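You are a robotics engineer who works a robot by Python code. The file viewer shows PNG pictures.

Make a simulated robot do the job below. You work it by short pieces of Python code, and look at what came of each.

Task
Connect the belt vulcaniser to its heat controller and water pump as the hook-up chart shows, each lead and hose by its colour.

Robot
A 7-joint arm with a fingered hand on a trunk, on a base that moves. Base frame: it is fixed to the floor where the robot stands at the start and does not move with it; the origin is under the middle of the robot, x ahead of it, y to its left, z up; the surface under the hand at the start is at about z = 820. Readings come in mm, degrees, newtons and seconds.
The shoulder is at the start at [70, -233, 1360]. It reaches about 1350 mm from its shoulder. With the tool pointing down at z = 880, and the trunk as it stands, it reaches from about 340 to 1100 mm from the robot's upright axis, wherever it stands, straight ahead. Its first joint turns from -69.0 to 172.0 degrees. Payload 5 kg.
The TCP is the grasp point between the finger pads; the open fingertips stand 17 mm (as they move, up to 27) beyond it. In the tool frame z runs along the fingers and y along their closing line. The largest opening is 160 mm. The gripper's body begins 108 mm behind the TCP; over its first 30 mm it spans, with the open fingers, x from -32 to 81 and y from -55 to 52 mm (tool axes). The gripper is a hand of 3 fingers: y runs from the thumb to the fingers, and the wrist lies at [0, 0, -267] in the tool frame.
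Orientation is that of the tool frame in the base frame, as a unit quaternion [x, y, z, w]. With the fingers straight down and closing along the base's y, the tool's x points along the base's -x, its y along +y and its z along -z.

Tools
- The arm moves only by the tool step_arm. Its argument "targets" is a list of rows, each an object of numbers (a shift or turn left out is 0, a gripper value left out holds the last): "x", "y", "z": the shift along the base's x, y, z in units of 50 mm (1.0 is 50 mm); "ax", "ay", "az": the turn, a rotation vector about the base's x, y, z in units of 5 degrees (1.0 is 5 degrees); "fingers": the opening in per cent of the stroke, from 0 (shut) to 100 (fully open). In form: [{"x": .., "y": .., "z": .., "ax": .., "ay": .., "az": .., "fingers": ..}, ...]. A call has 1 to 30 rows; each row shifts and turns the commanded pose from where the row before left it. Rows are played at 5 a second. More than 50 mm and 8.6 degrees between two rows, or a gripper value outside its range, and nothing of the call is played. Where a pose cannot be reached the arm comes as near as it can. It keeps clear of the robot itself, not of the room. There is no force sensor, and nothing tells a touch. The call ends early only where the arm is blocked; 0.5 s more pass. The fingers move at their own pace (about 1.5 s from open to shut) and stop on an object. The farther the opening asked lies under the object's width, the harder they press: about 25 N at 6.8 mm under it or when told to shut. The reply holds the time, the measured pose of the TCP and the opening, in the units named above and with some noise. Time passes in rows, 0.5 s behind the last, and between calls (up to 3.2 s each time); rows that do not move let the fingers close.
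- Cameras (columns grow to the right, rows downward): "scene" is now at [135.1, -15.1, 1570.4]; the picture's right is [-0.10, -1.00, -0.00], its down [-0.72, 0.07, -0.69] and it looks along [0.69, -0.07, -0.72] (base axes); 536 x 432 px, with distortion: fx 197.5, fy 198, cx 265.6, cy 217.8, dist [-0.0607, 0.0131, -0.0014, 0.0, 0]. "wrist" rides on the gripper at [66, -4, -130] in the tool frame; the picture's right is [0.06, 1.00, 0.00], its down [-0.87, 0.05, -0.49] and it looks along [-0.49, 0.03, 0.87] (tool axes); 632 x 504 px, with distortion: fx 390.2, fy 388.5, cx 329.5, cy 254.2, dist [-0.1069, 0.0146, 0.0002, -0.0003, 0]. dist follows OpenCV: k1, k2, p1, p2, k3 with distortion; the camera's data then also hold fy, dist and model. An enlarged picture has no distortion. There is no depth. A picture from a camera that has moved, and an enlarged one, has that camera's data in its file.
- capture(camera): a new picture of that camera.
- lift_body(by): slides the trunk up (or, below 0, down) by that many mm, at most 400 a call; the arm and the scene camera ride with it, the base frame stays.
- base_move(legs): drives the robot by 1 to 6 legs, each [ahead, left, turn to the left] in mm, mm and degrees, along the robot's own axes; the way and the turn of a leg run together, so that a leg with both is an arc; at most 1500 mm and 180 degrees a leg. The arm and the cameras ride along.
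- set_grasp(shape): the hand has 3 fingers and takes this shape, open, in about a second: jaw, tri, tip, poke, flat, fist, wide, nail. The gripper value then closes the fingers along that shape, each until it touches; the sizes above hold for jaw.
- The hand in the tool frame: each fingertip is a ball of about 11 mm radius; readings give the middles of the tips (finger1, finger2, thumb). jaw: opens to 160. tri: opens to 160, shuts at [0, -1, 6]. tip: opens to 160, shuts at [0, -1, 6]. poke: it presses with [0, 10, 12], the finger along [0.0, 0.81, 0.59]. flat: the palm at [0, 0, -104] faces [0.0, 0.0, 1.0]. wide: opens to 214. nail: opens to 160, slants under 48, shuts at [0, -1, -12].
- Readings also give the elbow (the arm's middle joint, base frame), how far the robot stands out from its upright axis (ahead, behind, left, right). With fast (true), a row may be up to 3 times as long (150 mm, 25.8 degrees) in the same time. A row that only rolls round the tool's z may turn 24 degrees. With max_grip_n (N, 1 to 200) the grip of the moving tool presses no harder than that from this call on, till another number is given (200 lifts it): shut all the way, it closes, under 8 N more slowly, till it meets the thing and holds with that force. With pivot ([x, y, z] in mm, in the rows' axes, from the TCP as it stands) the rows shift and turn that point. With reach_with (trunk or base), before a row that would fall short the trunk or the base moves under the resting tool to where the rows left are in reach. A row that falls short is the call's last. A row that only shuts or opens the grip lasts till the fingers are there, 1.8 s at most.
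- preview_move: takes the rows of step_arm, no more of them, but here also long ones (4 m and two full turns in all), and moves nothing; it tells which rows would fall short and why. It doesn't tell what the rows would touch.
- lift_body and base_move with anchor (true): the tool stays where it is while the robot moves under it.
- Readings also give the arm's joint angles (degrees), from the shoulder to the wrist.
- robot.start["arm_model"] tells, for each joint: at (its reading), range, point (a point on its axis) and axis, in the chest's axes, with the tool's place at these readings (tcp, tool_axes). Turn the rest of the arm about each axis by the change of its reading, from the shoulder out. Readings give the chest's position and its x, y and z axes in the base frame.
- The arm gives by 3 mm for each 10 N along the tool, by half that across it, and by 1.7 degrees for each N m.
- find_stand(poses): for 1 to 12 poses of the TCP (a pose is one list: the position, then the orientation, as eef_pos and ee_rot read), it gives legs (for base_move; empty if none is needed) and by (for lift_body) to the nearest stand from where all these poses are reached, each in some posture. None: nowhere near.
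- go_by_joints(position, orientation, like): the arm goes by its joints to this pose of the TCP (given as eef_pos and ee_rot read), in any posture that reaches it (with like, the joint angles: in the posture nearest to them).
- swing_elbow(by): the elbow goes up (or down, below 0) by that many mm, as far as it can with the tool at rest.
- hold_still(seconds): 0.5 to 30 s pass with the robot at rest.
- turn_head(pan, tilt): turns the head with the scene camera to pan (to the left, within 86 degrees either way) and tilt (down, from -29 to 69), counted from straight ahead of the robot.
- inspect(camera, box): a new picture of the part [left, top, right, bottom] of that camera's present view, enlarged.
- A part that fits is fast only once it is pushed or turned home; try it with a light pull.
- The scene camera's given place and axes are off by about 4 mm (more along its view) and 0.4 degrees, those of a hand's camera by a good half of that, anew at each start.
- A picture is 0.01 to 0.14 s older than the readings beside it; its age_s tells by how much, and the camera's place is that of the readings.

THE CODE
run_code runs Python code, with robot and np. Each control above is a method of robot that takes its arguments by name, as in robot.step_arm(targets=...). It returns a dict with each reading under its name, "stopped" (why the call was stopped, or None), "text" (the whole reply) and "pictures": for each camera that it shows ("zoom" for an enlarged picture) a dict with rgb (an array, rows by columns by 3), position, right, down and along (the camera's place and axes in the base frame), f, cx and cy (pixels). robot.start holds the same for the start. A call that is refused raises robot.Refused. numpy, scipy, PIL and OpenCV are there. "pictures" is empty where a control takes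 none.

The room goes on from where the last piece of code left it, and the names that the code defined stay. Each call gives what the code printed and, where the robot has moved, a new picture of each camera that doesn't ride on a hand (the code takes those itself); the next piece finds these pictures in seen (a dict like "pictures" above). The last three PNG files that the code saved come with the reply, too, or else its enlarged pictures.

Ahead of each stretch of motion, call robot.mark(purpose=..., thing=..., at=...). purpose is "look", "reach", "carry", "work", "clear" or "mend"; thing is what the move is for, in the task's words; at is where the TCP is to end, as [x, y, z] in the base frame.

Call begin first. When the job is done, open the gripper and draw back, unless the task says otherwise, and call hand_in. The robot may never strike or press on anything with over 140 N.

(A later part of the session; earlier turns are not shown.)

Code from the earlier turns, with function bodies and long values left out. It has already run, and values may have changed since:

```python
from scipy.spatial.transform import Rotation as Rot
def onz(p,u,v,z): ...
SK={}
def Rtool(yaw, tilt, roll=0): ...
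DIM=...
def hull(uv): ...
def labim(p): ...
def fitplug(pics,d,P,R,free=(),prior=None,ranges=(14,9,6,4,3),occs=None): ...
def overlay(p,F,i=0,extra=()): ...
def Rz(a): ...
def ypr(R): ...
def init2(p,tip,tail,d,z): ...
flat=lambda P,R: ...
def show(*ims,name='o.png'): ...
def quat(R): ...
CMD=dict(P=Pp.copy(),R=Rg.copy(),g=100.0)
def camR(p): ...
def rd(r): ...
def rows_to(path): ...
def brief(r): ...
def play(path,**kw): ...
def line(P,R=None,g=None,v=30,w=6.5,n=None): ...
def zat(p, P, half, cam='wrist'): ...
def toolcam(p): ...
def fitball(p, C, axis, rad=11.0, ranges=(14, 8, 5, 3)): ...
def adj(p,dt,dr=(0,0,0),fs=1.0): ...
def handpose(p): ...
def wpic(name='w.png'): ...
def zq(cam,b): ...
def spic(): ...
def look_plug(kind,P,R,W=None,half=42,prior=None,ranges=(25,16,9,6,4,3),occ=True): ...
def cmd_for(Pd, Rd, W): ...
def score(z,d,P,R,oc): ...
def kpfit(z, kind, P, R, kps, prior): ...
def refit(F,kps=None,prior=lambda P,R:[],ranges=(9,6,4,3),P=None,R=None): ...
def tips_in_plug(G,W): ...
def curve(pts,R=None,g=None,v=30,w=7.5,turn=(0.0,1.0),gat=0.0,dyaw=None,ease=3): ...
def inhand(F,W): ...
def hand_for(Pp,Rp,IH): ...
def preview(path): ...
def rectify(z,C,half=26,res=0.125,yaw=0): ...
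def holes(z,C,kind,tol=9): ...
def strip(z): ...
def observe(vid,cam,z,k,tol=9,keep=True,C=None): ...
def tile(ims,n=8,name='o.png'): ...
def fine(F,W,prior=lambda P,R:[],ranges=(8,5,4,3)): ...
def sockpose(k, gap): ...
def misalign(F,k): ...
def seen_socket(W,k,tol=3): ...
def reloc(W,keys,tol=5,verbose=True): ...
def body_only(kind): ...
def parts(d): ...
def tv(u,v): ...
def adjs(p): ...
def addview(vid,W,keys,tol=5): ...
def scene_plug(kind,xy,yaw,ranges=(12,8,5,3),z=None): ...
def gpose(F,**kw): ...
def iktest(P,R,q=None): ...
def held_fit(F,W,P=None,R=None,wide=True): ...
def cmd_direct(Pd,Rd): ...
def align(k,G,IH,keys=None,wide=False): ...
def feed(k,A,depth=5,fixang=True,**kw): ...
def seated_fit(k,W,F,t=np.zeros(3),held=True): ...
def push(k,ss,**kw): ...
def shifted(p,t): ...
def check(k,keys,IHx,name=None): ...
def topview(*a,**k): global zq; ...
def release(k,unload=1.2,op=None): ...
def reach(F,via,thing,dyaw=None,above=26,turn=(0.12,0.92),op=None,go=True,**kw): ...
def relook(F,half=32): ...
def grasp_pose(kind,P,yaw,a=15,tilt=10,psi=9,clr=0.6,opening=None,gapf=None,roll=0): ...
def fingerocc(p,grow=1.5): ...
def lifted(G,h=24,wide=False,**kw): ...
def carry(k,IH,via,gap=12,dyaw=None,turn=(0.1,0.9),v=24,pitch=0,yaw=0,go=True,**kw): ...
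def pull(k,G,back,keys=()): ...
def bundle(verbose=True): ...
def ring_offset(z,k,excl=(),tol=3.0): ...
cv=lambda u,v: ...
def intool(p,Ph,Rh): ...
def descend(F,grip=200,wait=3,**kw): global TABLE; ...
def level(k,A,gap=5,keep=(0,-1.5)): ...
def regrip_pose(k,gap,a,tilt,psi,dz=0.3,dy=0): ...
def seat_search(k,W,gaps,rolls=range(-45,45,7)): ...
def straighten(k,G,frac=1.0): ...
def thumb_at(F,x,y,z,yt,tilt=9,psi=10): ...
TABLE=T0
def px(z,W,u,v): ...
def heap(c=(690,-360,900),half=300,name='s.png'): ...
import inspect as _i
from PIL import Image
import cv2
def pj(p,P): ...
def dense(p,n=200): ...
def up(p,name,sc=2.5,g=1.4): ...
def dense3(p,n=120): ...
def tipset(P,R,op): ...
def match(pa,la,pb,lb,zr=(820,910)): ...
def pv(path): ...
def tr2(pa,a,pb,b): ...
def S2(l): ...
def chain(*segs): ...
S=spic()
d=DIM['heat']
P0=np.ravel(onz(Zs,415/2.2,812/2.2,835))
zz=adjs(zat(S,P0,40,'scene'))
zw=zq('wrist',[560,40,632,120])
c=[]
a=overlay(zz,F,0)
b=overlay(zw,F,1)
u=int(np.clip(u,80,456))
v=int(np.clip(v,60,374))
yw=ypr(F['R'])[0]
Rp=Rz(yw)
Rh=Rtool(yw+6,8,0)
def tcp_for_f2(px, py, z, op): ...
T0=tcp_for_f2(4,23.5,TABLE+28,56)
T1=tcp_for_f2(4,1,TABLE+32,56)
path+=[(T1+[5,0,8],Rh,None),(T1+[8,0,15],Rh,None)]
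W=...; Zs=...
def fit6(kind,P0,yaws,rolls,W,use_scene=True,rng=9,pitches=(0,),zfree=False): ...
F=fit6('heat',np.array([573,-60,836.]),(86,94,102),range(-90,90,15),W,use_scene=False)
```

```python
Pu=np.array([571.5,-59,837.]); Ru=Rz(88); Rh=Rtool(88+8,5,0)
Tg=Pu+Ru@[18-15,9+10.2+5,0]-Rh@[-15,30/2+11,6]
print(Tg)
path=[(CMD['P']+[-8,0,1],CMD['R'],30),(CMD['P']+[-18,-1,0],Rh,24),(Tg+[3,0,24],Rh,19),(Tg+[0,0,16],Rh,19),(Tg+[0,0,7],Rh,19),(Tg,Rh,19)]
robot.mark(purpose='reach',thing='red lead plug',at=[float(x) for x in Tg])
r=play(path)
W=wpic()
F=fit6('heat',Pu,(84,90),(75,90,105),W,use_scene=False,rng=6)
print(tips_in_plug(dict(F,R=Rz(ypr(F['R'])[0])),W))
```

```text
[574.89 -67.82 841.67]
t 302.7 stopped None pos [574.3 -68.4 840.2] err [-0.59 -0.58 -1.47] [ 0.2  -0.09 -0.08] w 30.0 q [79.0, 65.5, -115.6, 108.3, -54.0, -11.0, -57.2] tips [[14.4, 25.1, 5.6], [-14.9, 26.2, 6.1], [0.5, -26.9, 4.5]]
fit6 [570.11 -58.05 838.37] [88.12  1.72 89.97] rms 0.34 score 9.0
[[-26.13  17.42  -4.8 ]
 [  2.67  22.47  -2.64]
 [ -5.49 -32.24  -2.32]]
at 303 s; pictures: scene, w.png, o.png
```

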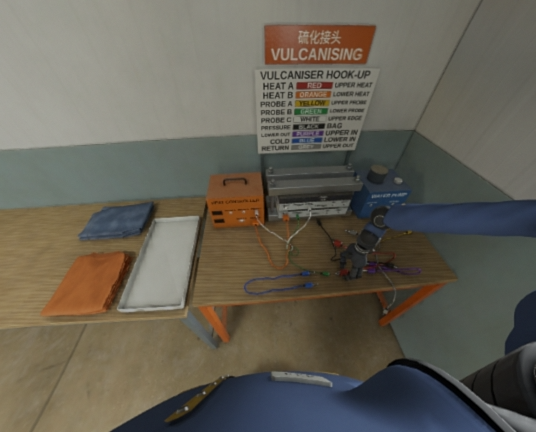

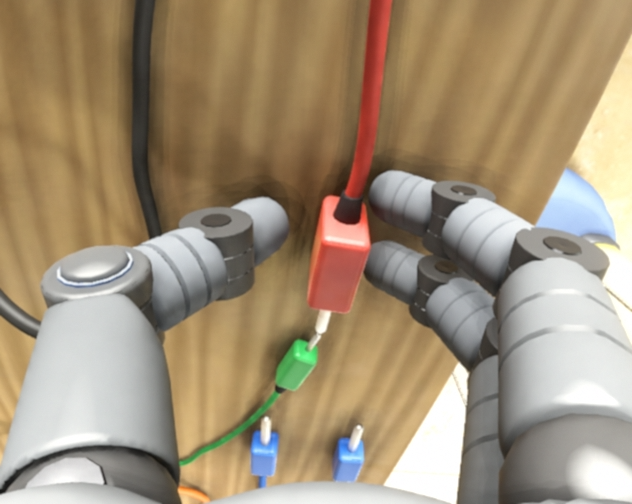

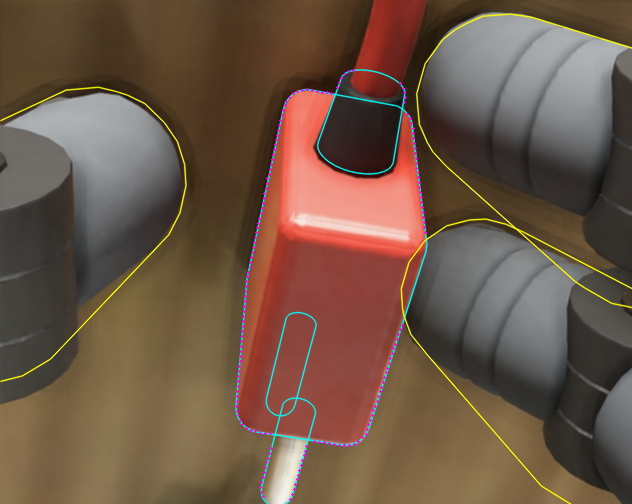

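```python
T=CMD['P']+Rz(88)@[0,4,1.0]; R=CMD['R'].copy()
path=[(T,R,19),(T,R,0),(T,R,0),(T,R,0)]
r=play(path,max_grip_n=25)
path=curve([T+[0,-4,30],np.array([560,-140,960.]),np.array([550,-240,1060.])],Rtool(85,35,0),g=0,v=18,w=6,turn=(0.15,0.9))
if pv(path):
    robot.mark(purpose='mend',thing='red lead: lift it out from under the black plug',at=[550,-240,1060])
    r=play(path)
    W=wpic()
    Zs=heap((620,-220,900),300,'s.png'); up(Zs,'s.png',2.2)
```

```text
t 304.4 stopped None pos [570.2 -67.8 841.4] err [-0.7  -0.12 -1.27] [ 0.2  -0.09  0.  ] w 12.7 q [78.9, 65.9, -115.6, 108.9, -54.0, -11.3, -57.2] tips [[14.9, 14.8, 5.4], [-14.6, 17.0, 5.0], [-0.1, -16.4, 4.0]]
every row is in reach
t 308.7 stopped None pos [ 550.5 -242.4 1060. ] err [ 0.5 -2.4 -0. ] [ 0.35 -0.22  0.  ] w 12.8 q [86.8, 89.6, -102.4, 98.0, -65.4, 31.6, -74.6] tips [[14.9, 14.8, 5.4], [-14.6, 17.0, 5.0], [-0.1, -16.4, 4.0]]
at 310 s; pictures: scene, w.png, s.png
```

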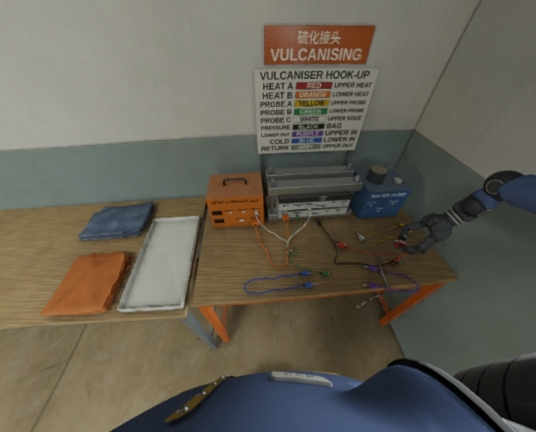

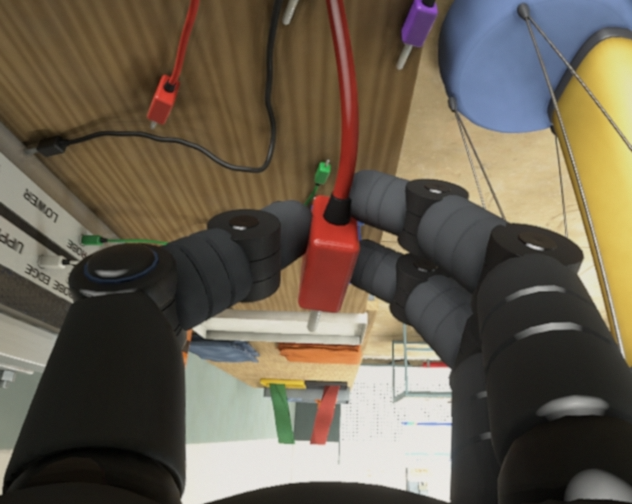

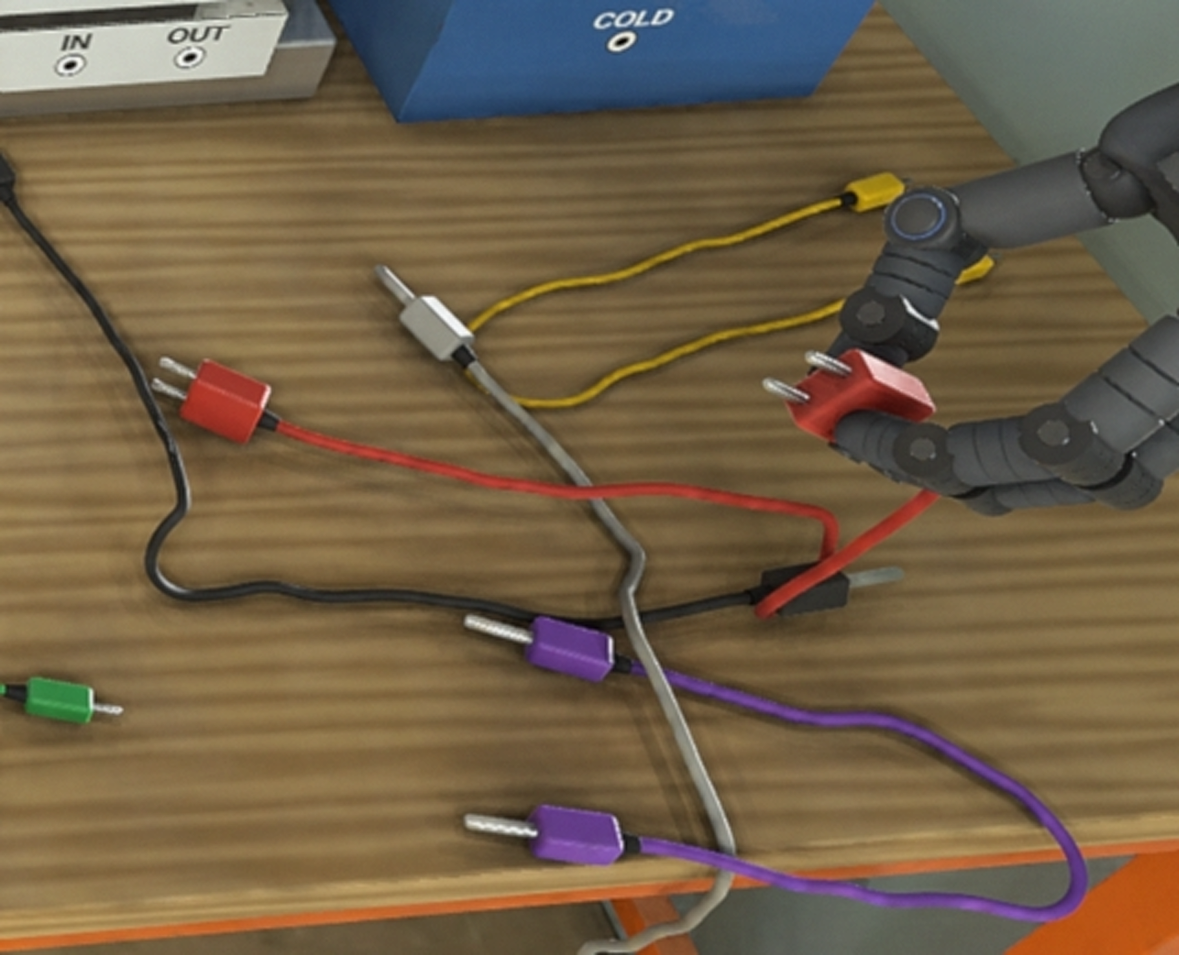

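```python
Zs_old=Zs
Zs=heap((560,-250,820),300,'s.png'); up(Zs,'s.png',2.2)
Z2=heap((620,-220,900),300,'o.png'); 
print(np.abs(Z2['rgb'].astype(float)-Zs_old['rgb']).mean())
Image.fromarray(np.hstack([Zs_old['rgb'],Z2['rgb']])).save('o.png')
```

```text
1.6358157369832864
at 315 s; pictures: s.png, o.png
```

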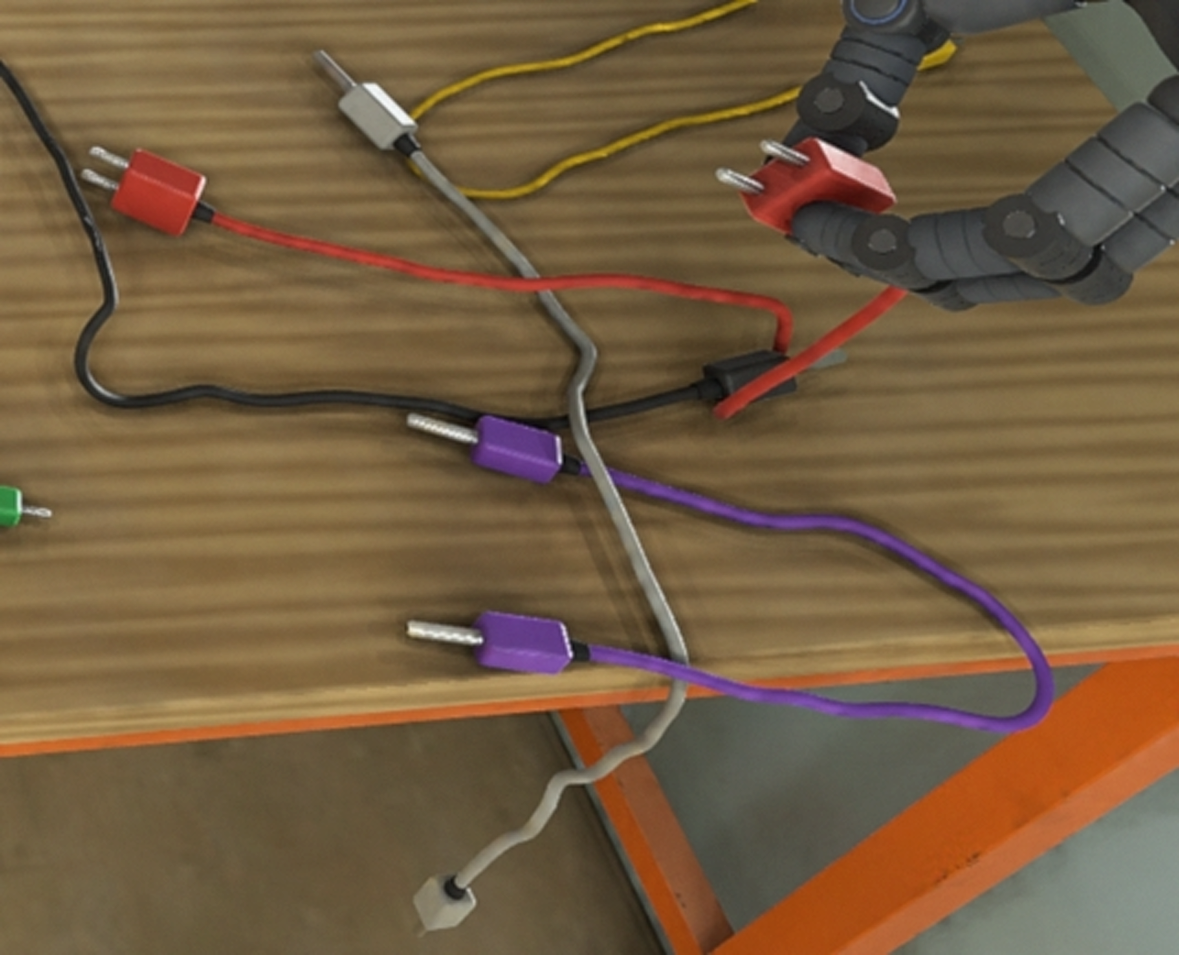

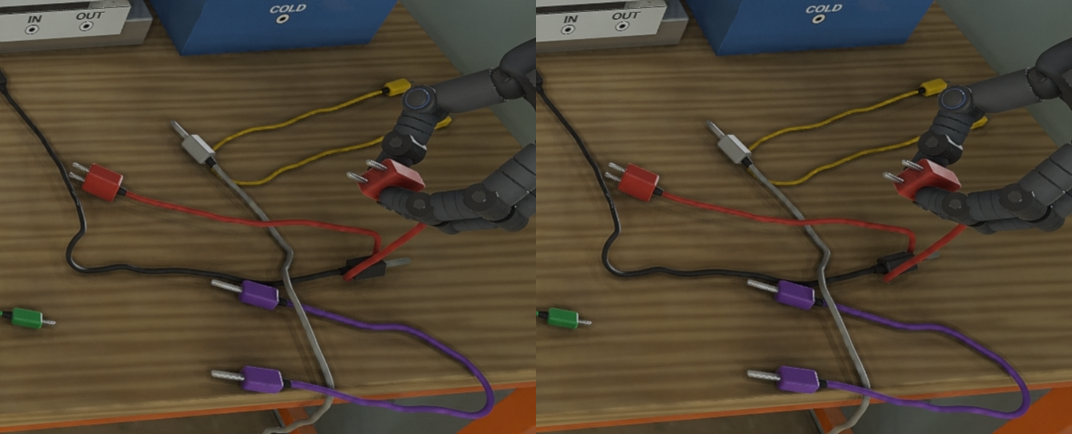

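```python
path=curve([np.array([570,-290,1085.]),np.array([600,-325,1120.])],Rtool(85,30,0),g=0,v=14,w=6)
if pv(path):
    robot.mark(purpose='mend',thing='red lead: lift it out from under the black plug',at=[600,-325,1120])
    r=play(path)
    W=wpic()
    Zs=heap((600,-250,860),300,'s.png'); up(Zs,'s.png',2.2)
```

```text
every row is in reach
t 318.2 stopped None pos [ 599.5 -327.  1120.3] err [-0.5 -2.   0.3] [ 0.17 -0.14 -0.15] w 12.8 q [90.4, 84.8, -96.9, 84.7, -80.4, 30.3, -84.2] tips [[14.9, 14.8, 5.4], [-14.6, 17.0, 5.0], [-0.1, -16.4, 4.0]]
at 318 s; pictures: scene, w.png, s.png
```

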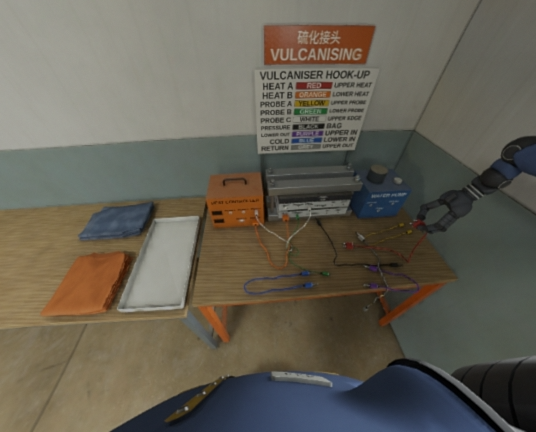

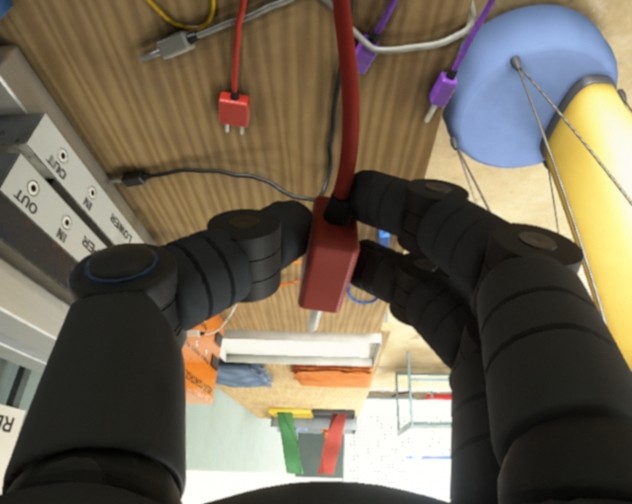

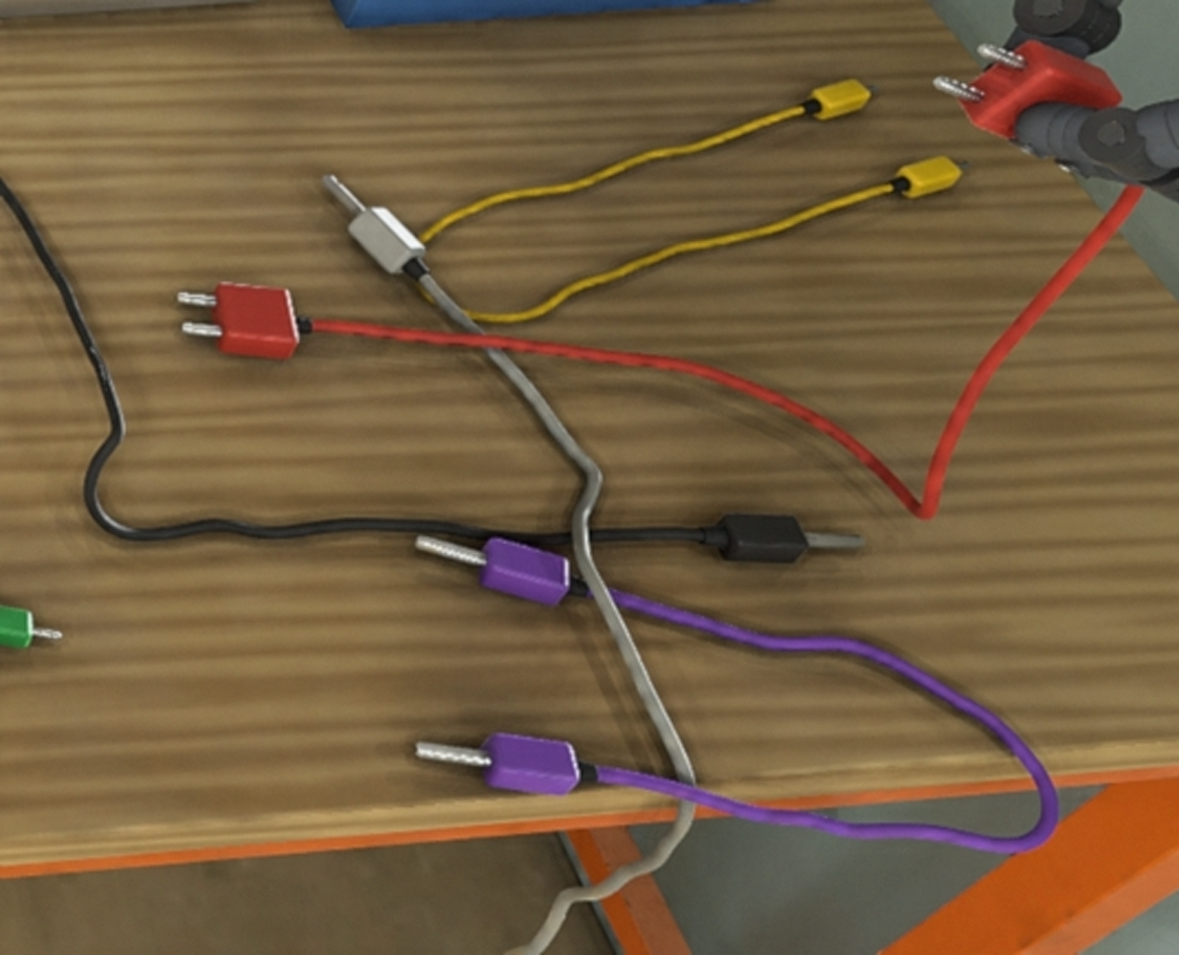

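```python
Rr=Rtool(98,5,-30); Pr=np.array([606,-85,848.])
path=curve([np.array([612,-215,1040.]),np.array([606,-100,905.]),Pr],Rr,g=0,v=26,w=7,turn=(0.1,0.9))
path+=[(Pr+[0,0,2],Rr,16),(Pr+[-1,0,8],Rr,28),(Pr+[-4,0,20],Rr,28),(Pr+[-4,0,40],Rr,28)]
if pv(path):
    robot.mark(purpose='mend',thing='red lead: lay its plug down flat',at=[float(x) for x in Pr])
    r=play(path,max_grip_n=25)
    W=wpic()
    Zs=heap((650,-200,840),300,'s.png'); up(Zs,'s.png',2.2)
```

```text
every row is in reach
t 322.9 stopped None pos [602.2 -86.9 887.1] err [ 0.2 -1.9 -0.9] [ 0.27 -0.45  0.12] w 45.1 q [66.0, 80.7, -108.0, 118.7, -20.0, -25.8, -82.2] tips [[15.2, 33.3, 5.7], [-15.1, 33.0, 5.9], [0.2, -35.5, 5.5]]
at 323 s; pictures: scene, w.png, s.png
```

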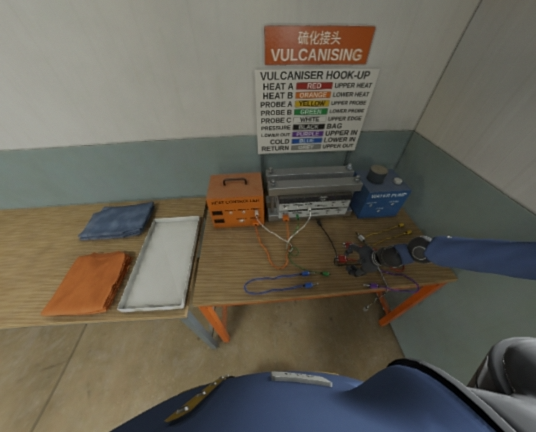

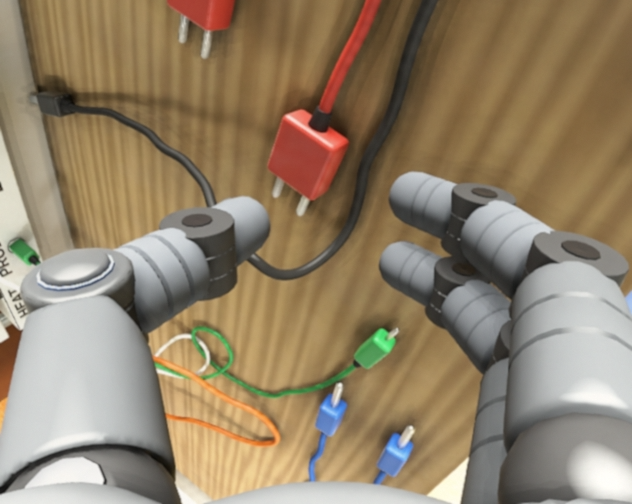

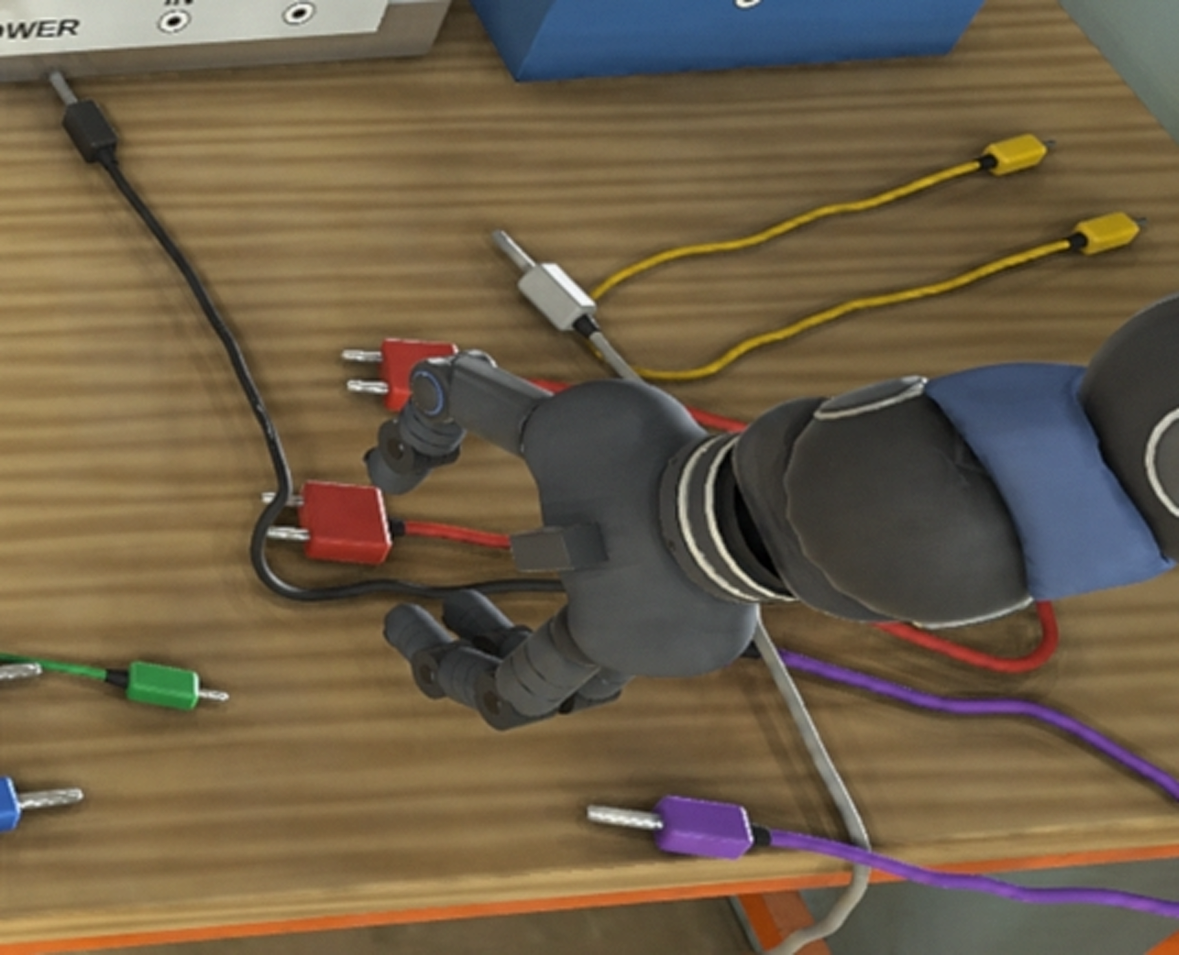

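```python
a=np.ravel(onz(W,195,45,829)); b=np.ravel(onz(Zs,347/2.2,371/2.2,829)); print(a,b)
F=scene_plug('heat',(b[0]-1,b[1]-36),88); show(F['im'])
reach(F,[CMD['P']+[40,-15,35]],'red lead plug',above=26)
F=relook(F)
```

```text
[ 734.48 -120.38  829.  ] [ 733.41 -118.32  829.  ]
scene heat [ 726.6  -153.81  828.8 ] 76.7 rms 0.47
rows 9
every row is in reach
fingertips at the last pose, as now bent (base frame): [[693.0, -176.0, 856.0], [694.0, -147.0, 861.0], [762.0, -164.0, 860.0]]
t 325.1 stopped None pos [ 726.8 -163.6  866.7] err [ 0.95 -1.16  1.39] [0.23 0.03 0.02] w 42.0 q [77.8, 61.7, -106.6, 84.5, -57.8, 5.7, -64.8] tips [[15.1, 32.6, 6.3], [-14.8, 32.1, 7.5], [0.4, -33.3, 4.6]]
relook [ 727.64 -155.23  830.36] [76.08  2.46  0.04] rms 0.55 score 8.7 hand-cmd [ 0.52 -1.83 -0.1 ]
at 325 s; pictures: scene, w.png, o.png
```

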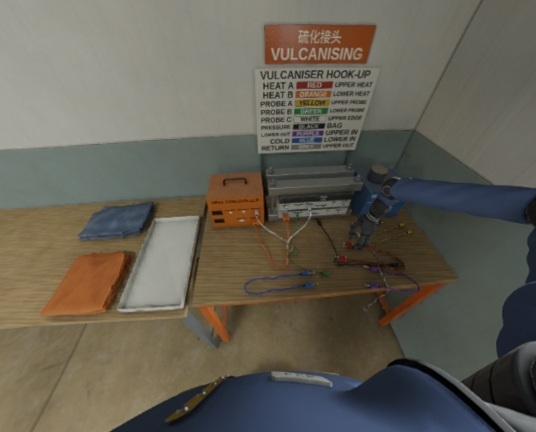

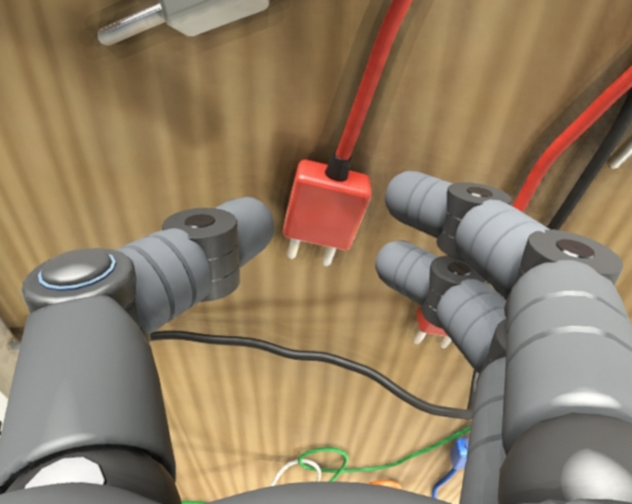

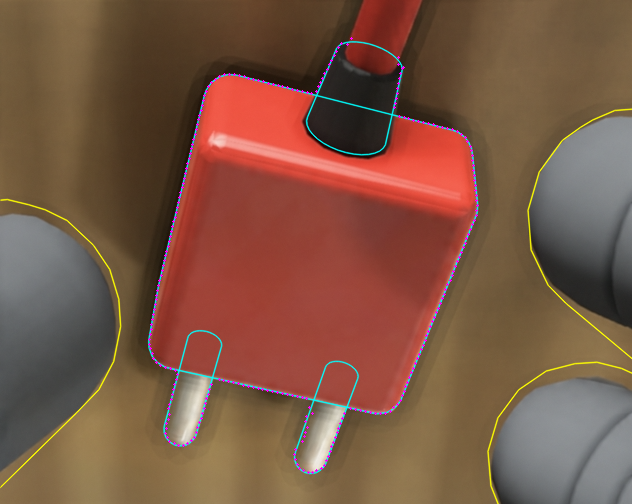

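```python
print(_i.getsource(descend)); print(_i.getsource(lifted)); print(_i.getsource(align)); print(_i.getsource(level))
G=descend(F,grip=25,wait=4)
```

```text
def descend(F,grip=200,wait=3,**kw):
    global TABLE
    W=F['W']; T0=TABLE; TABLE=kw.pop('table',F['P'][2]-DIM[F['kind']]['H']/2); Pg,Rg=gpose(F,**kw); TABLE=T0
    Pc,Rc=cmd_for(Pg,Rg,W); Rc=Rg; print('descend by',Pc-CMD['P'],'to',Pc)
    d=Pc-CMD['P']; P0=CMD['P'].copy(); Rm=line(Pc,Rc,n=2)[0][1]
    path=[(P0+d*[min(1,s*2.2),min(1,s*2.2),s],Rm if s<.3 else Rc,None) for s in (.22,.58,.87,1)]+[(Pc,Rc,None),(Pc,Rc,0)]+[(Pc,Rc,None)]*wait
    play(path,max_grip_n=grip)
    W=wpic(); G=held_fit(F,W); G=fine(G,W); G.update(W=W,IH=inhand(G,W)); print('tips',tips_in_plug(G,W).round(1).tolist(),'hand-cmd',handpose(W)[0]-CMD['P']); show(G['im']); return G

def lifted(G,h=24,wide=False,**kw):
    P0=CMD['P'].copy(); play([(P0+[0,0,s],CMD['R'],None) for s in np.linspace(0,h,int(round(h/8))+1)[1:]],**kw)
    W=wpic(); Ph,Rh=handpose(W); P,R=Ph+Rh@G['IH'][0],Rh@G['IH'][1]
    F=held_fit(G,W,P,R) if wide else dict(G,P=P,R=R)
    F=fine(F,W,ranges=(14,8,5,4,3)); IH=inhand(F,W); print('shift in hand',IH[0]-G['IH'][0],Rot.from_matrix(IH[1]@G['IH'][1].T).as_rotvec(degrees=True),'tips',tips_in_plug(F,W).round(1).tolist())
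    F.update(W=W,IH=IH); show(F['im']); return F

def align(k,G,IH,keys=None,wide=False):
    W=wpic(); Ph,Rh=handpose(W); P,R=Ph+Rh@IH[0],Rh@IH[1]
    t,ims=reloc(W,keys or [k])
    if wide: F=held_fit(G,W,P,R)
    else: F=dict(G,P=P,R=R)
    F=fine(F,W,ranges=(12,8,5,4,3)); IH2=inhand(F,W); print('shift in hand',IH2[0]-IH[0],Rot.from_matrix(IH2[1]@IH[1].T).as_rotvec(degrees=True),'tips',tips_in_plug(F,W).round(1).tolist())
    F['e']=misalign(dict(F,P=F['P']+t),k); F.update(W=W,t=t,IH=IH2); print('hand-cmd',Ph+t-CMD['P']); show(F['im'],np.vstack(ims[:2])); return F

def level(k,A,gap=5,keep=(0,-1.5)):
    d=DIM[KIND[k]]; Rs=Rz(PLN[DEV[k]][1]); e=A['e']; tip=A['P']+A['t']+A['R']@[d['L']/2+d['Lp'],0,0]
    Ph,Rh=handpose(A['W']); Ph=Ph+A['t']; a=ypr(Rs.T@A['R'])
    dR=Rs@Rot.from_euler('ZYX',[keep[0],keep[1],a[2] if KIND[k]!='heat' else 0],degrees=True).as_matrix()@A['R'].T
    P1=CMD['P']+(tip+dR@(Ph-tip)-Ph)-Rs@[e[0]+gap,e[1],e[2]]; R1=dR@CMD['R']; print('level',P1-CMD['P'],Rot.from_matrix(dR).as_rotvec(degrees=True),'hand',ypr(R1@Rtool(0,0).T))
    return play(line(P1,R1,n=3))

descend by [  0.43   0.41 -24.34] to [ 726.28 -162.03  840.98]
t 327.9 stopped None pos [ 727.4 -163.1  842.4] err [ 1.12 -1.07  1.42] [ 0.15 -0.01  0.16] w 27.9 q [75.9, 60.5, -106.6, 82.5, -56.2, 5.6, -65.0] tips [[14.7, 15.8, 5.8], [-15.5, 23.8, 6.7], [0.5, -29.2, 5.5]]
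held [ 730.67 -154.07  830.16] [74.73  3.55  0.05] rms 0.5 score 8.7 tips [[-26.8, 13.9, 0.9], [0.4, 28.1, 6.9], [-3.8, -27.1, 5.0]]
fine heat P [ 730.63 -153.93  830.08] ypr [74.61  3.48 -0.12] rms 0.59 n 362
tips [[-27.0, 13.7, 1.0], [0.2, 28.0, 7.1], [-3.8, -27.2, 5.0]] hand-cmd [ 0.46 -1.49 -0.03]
at 328 s; pictures: scene, w.png, o.png
```

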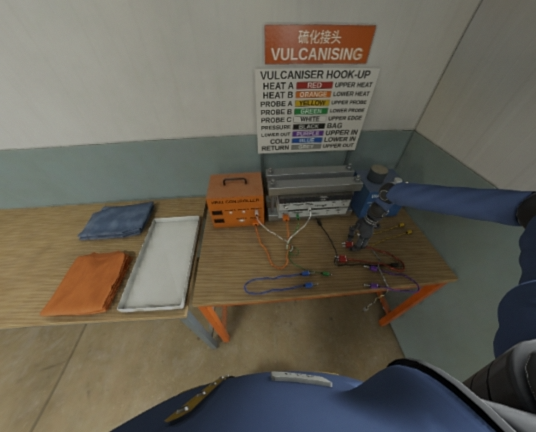

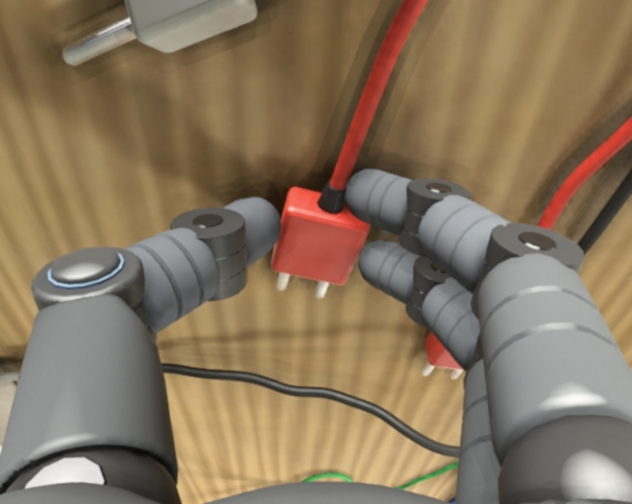

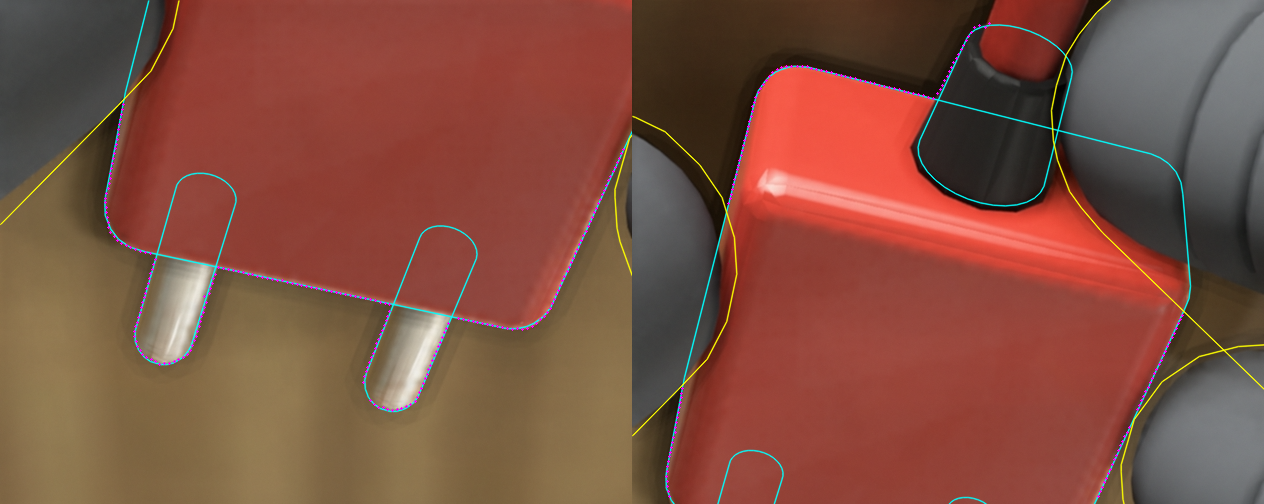

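```python
robot.mark(purpose='carry',thing='red lead plug to UPPER HEAT',at=[float(x) for x in SK['UH']-[25,0,-10]])
L=lifted(G,24)
```

```text
t 328.9 stopped None pos [ 727.5 -163.1  864.9] err [ 1.22 -1.07 -0.08] [ 0.23 -0.09  0.15] w 25.8 q [77.3, 61.7, -105.9, 84.4, -57.9, 5.4, -64.5] tips [[15.4, 14.8, 4.6], [-14.8, 21.5, 6.3], [-0.1, -26.6, 4.2]]
fine heat P [ 729.54 -151.71  854.48] ypr [75.44  2.29 -1.01] rms 0.61 n 270
shift in hand [-0.29  0.94 -1.  ] [ 0.74 -0.76 -0.97] tips [[-27.4, 12.0, 1.6], [0.5, 24.6, 6.6], [-4.2, -25.5, 5.1]]
at 329 s; pictures: scene, w.png, o.png
```

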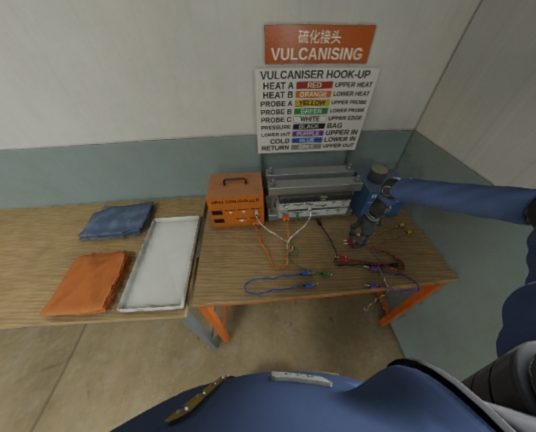

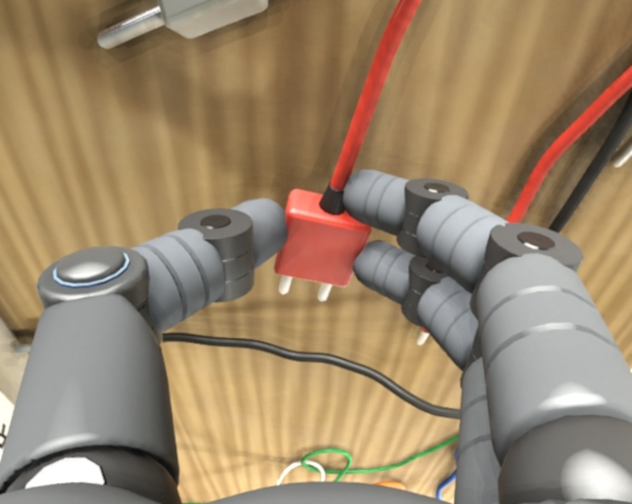

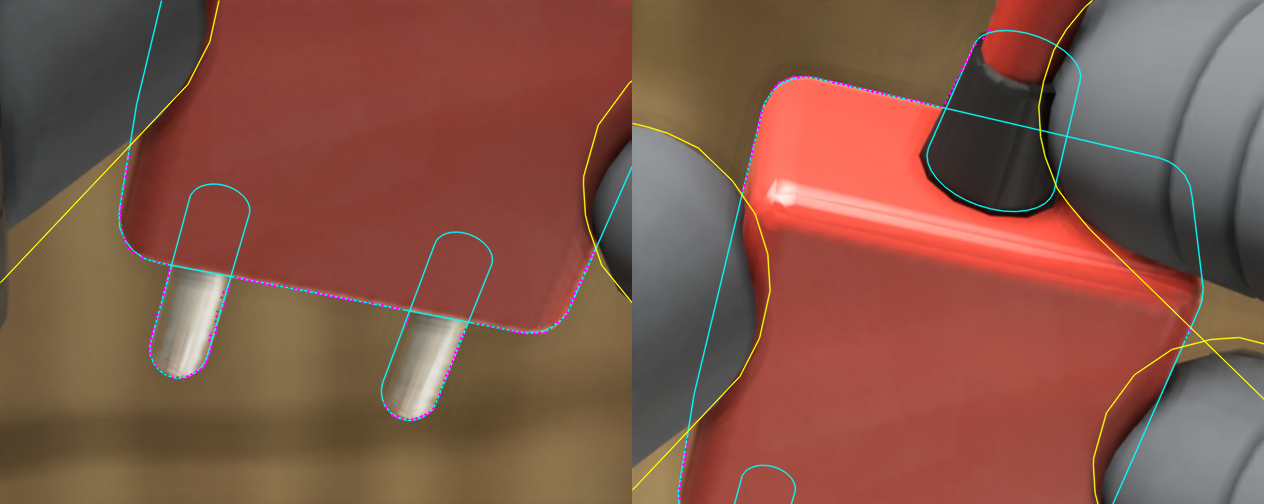

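```python
r=carry('UH',L['IH'],[np.array([735,-135,985.]),np.array([780,10,1050.]),np.array([835,140,1000.])],gap=10)
A=align('UH',L,L['IH'],keys=['UH','UP'])
Zs=heap((720,-50,860),330,'s.png'); up(Zs,'s.png',2.2)
```

```text
hand ypr [ 10.5  -12.67   0.44] [876.72 173.45 961.95]
rows 25
every row is in reach
fingertips at the last pose, as now bent (base frame): [[861.0, 184.0, 953.0], [889.0, 196.0, 958.0], [883.0, 145.0, 957.0]]
t 334.3 stopped None pos [877.6 172.2 961. ] err [ 0.88 -1.25 -0.95] [-0.1  -0.18  0.06] w 25.6 q [79.8, 36.9, -96.2, 88.4, -67.2, -16.1, 38.3] tips [[15.4, 14.8, 4.6], [-14.8, 21.5, 6.3], [-0.1, -26.6, 4.2]]
bad hole UP 0 12 2.65
reloc ['UH', 'UP'] [-0.52 -0.52  0.71] res [0.04, 0.04] sd [0.56 0.09 0.47]
fine heat P [888.95 171.61 950.46] ypr [-0.45 -0.76 -0.45] rms 0.6 n 288
shift in hand [-0.38 -0.02  0.38] [ 0.21 -0.56 -0.72] tips [[-27.6, 12.2, 2.3], [0.4, 24.5, 7.0], [-4.9, -25.6, 5.3]]
UH tip - socket (along, left, up) [-8.86 -1.42 -0.41] angles [ 0.66 -0.76 -0.45]
hand-cmd [ 0.64 -1.9  -1.14]
at 334 s; pictures: scene, w.png, o.png, s.png
```

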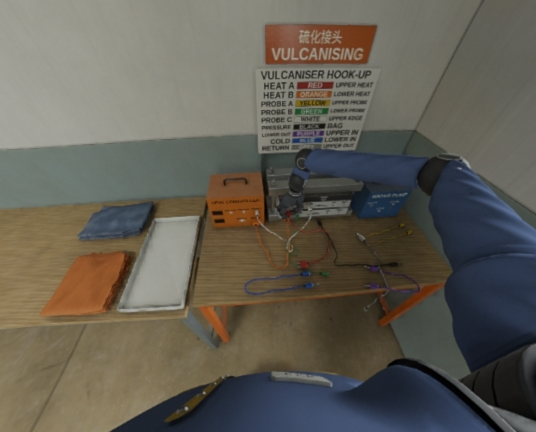

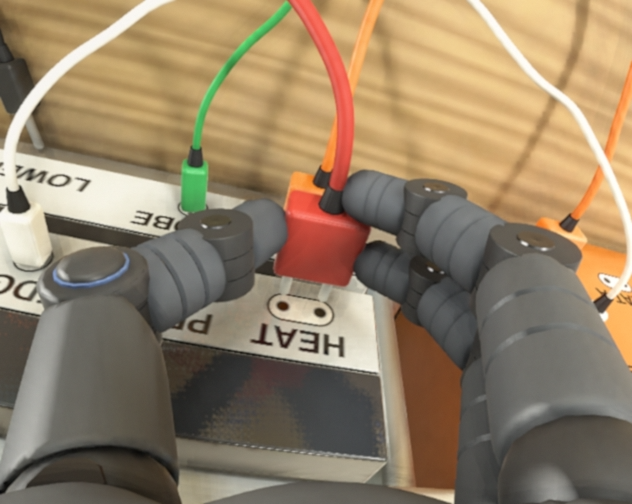

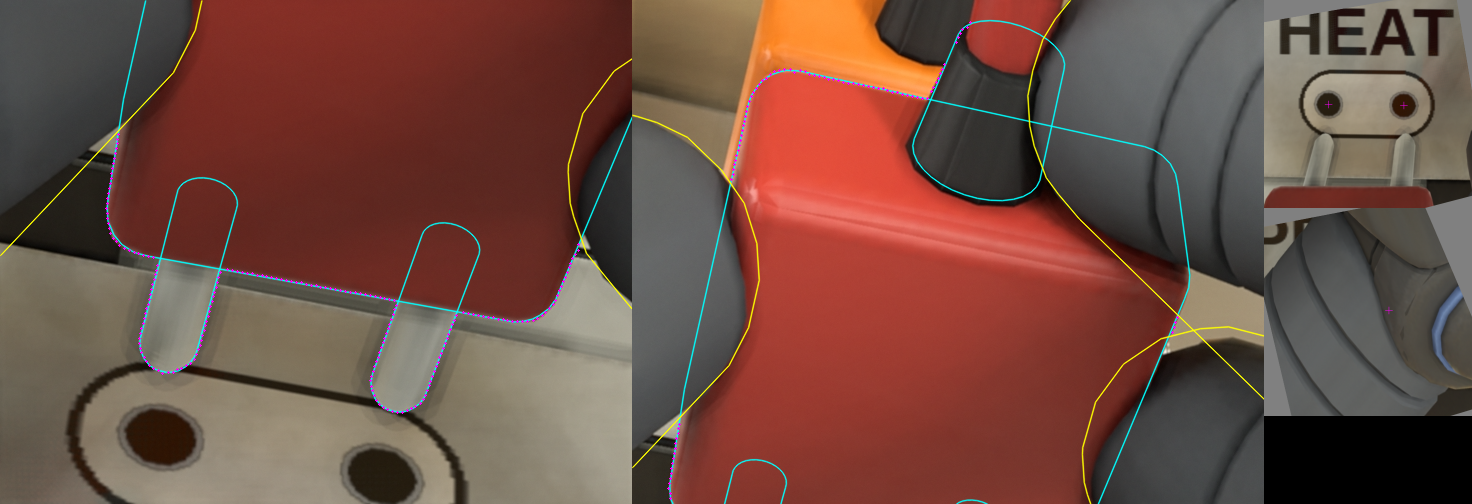

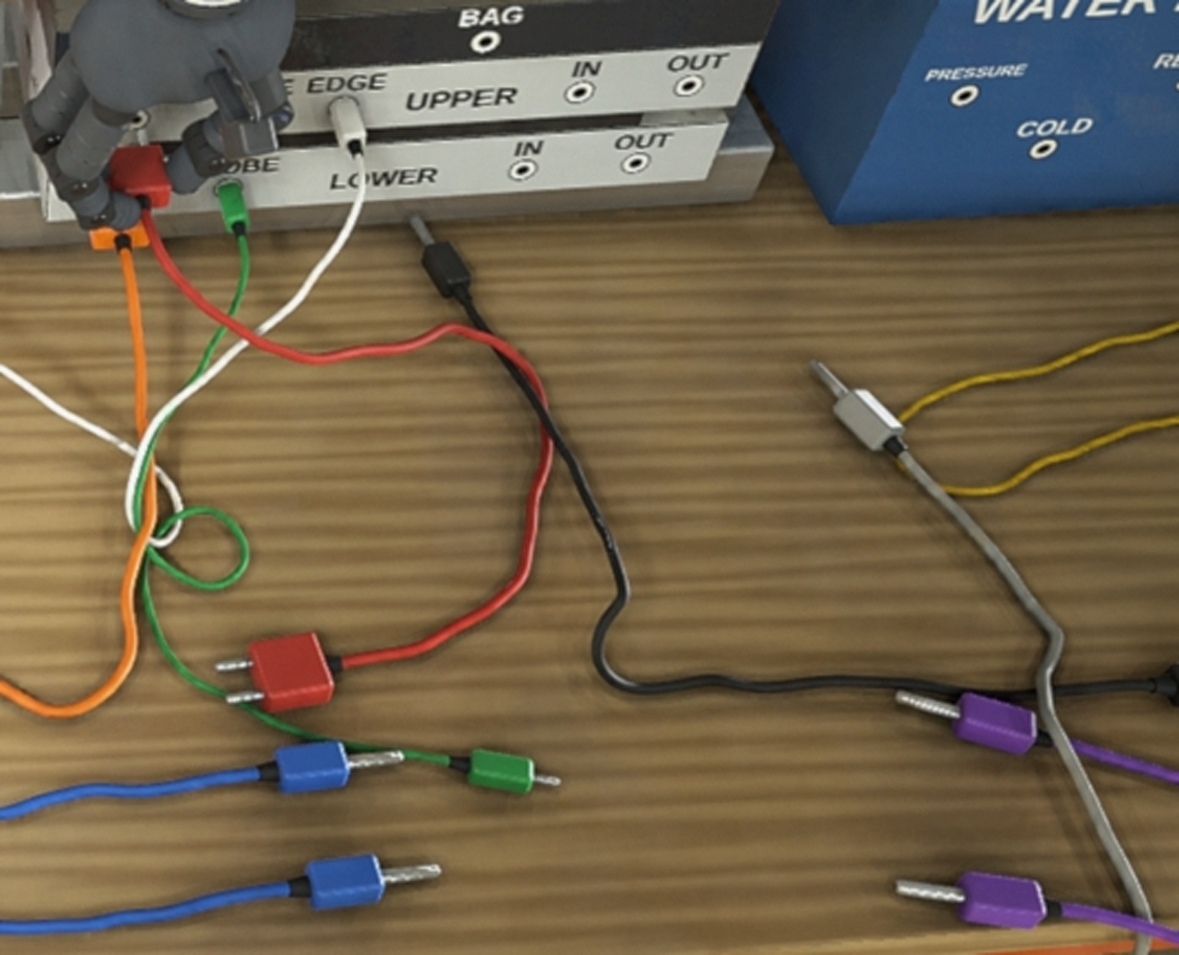

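```python
CMD['P']=CMD['P']+[0.6,-1.7,-0.6]
robot.mark(purpose='work',thing='press the red plug into UPPER HEAT',at=[float(x) for x in CMD['P']+[30,0,0]])
feed('UH',A,depth=7)
C=check('UH',[],A['IH'])
```

```text
correction [0.03 1.35 0.41] [ 0.45 -0.    0.01]
t 335.8 stopped None pos [893.8 172.8 961.6] err [ 0.6   0.02 -0.16] [-0.09 -0.02 -0.01] w 26.3 q [79.8, 36.1, -95.8, 85.9, -66.8, -15.0, 36.7] tips [[15.4, 14.8, 4.6], [-14.8, 21.5, 6.3], [-0.1, -26.6, 4.2]]
UH face of plug - socket [-12.82   0.02  -0.27] angles [ 0.81  0.23 -0.3 ] rms 0.55 n 210
ring [-0.16  0.16] score 0.47 123 t [ 0.   -0.04 -0.25] -> [-0.15  0.09 -0.27]
UH face of plug - socket [-12.91   0.13  -0.24] angles [ 0.76 -0.07 -0.32] rms 0.54 n 212
hand - cmd [-0.82  0.15 -0.35] tips [[-27.3, 12.3, 2.0], [0.7, 24.5, 7.2], [-4.6, -25.6, 5.1]]
at 336 s; pictures: scene, o.png
```

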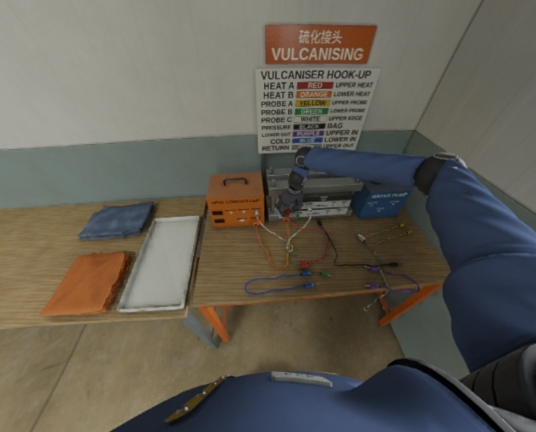

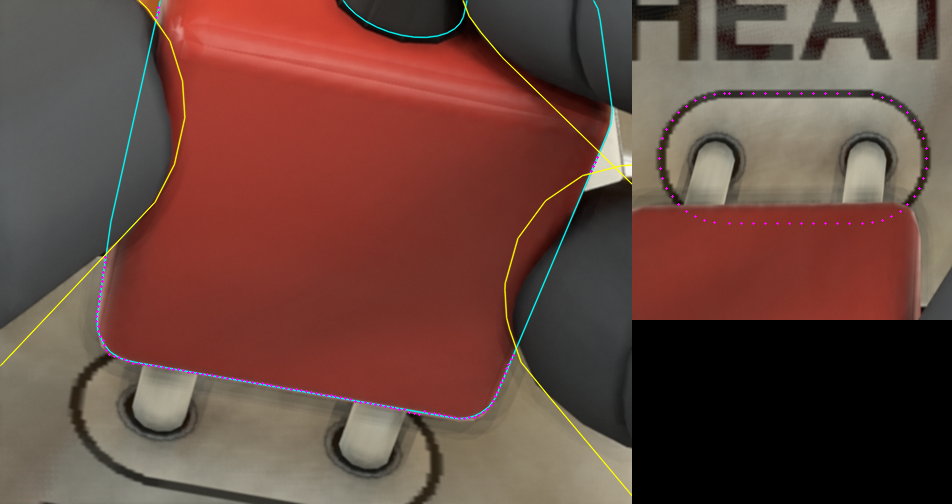

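```python
push('UH',(3.5,7,10.5,13.5,16,17.8,17.8))
C=check('UH',[],C['IH'])
```

```text
t 337.4 stopped None pos [905.8 173.4 961.5] err [-5.19  0.96 -0.26] [-0.01  0.22  0.12] w 26.0 q [79.8, 34.9, -95.7, 82.8, -66.8, -13.8, 35.0] tips [[15.4, 14.8, 4.6], [-14.8, 21.5, 6.3], [-0.1, -26.0, 3.9]]
UH face of plug - socket [-0.1  -0.08  0.14] angles [ 0.59 -0.31  0.1 ] rms 0.54 n 202
ring [-0.8   0.24] score 0.36 42 t [ 0.    0.11 -0.09] -> [-0.2   0.87 -0.1 ]
UH face of plug - socket [-0.31  0.65  0.18] angles [ 0.54 -0.4   0.02] rms 0.62 n 203
hand - cmd [-5.47  0.57 -0.45] tips [[-26.8, 12.0, 1.8], [1.2, 24.3, 6.5], [-4.1, -25.1, 5.0]]
at 337 s; pictures: scene, o.png
```

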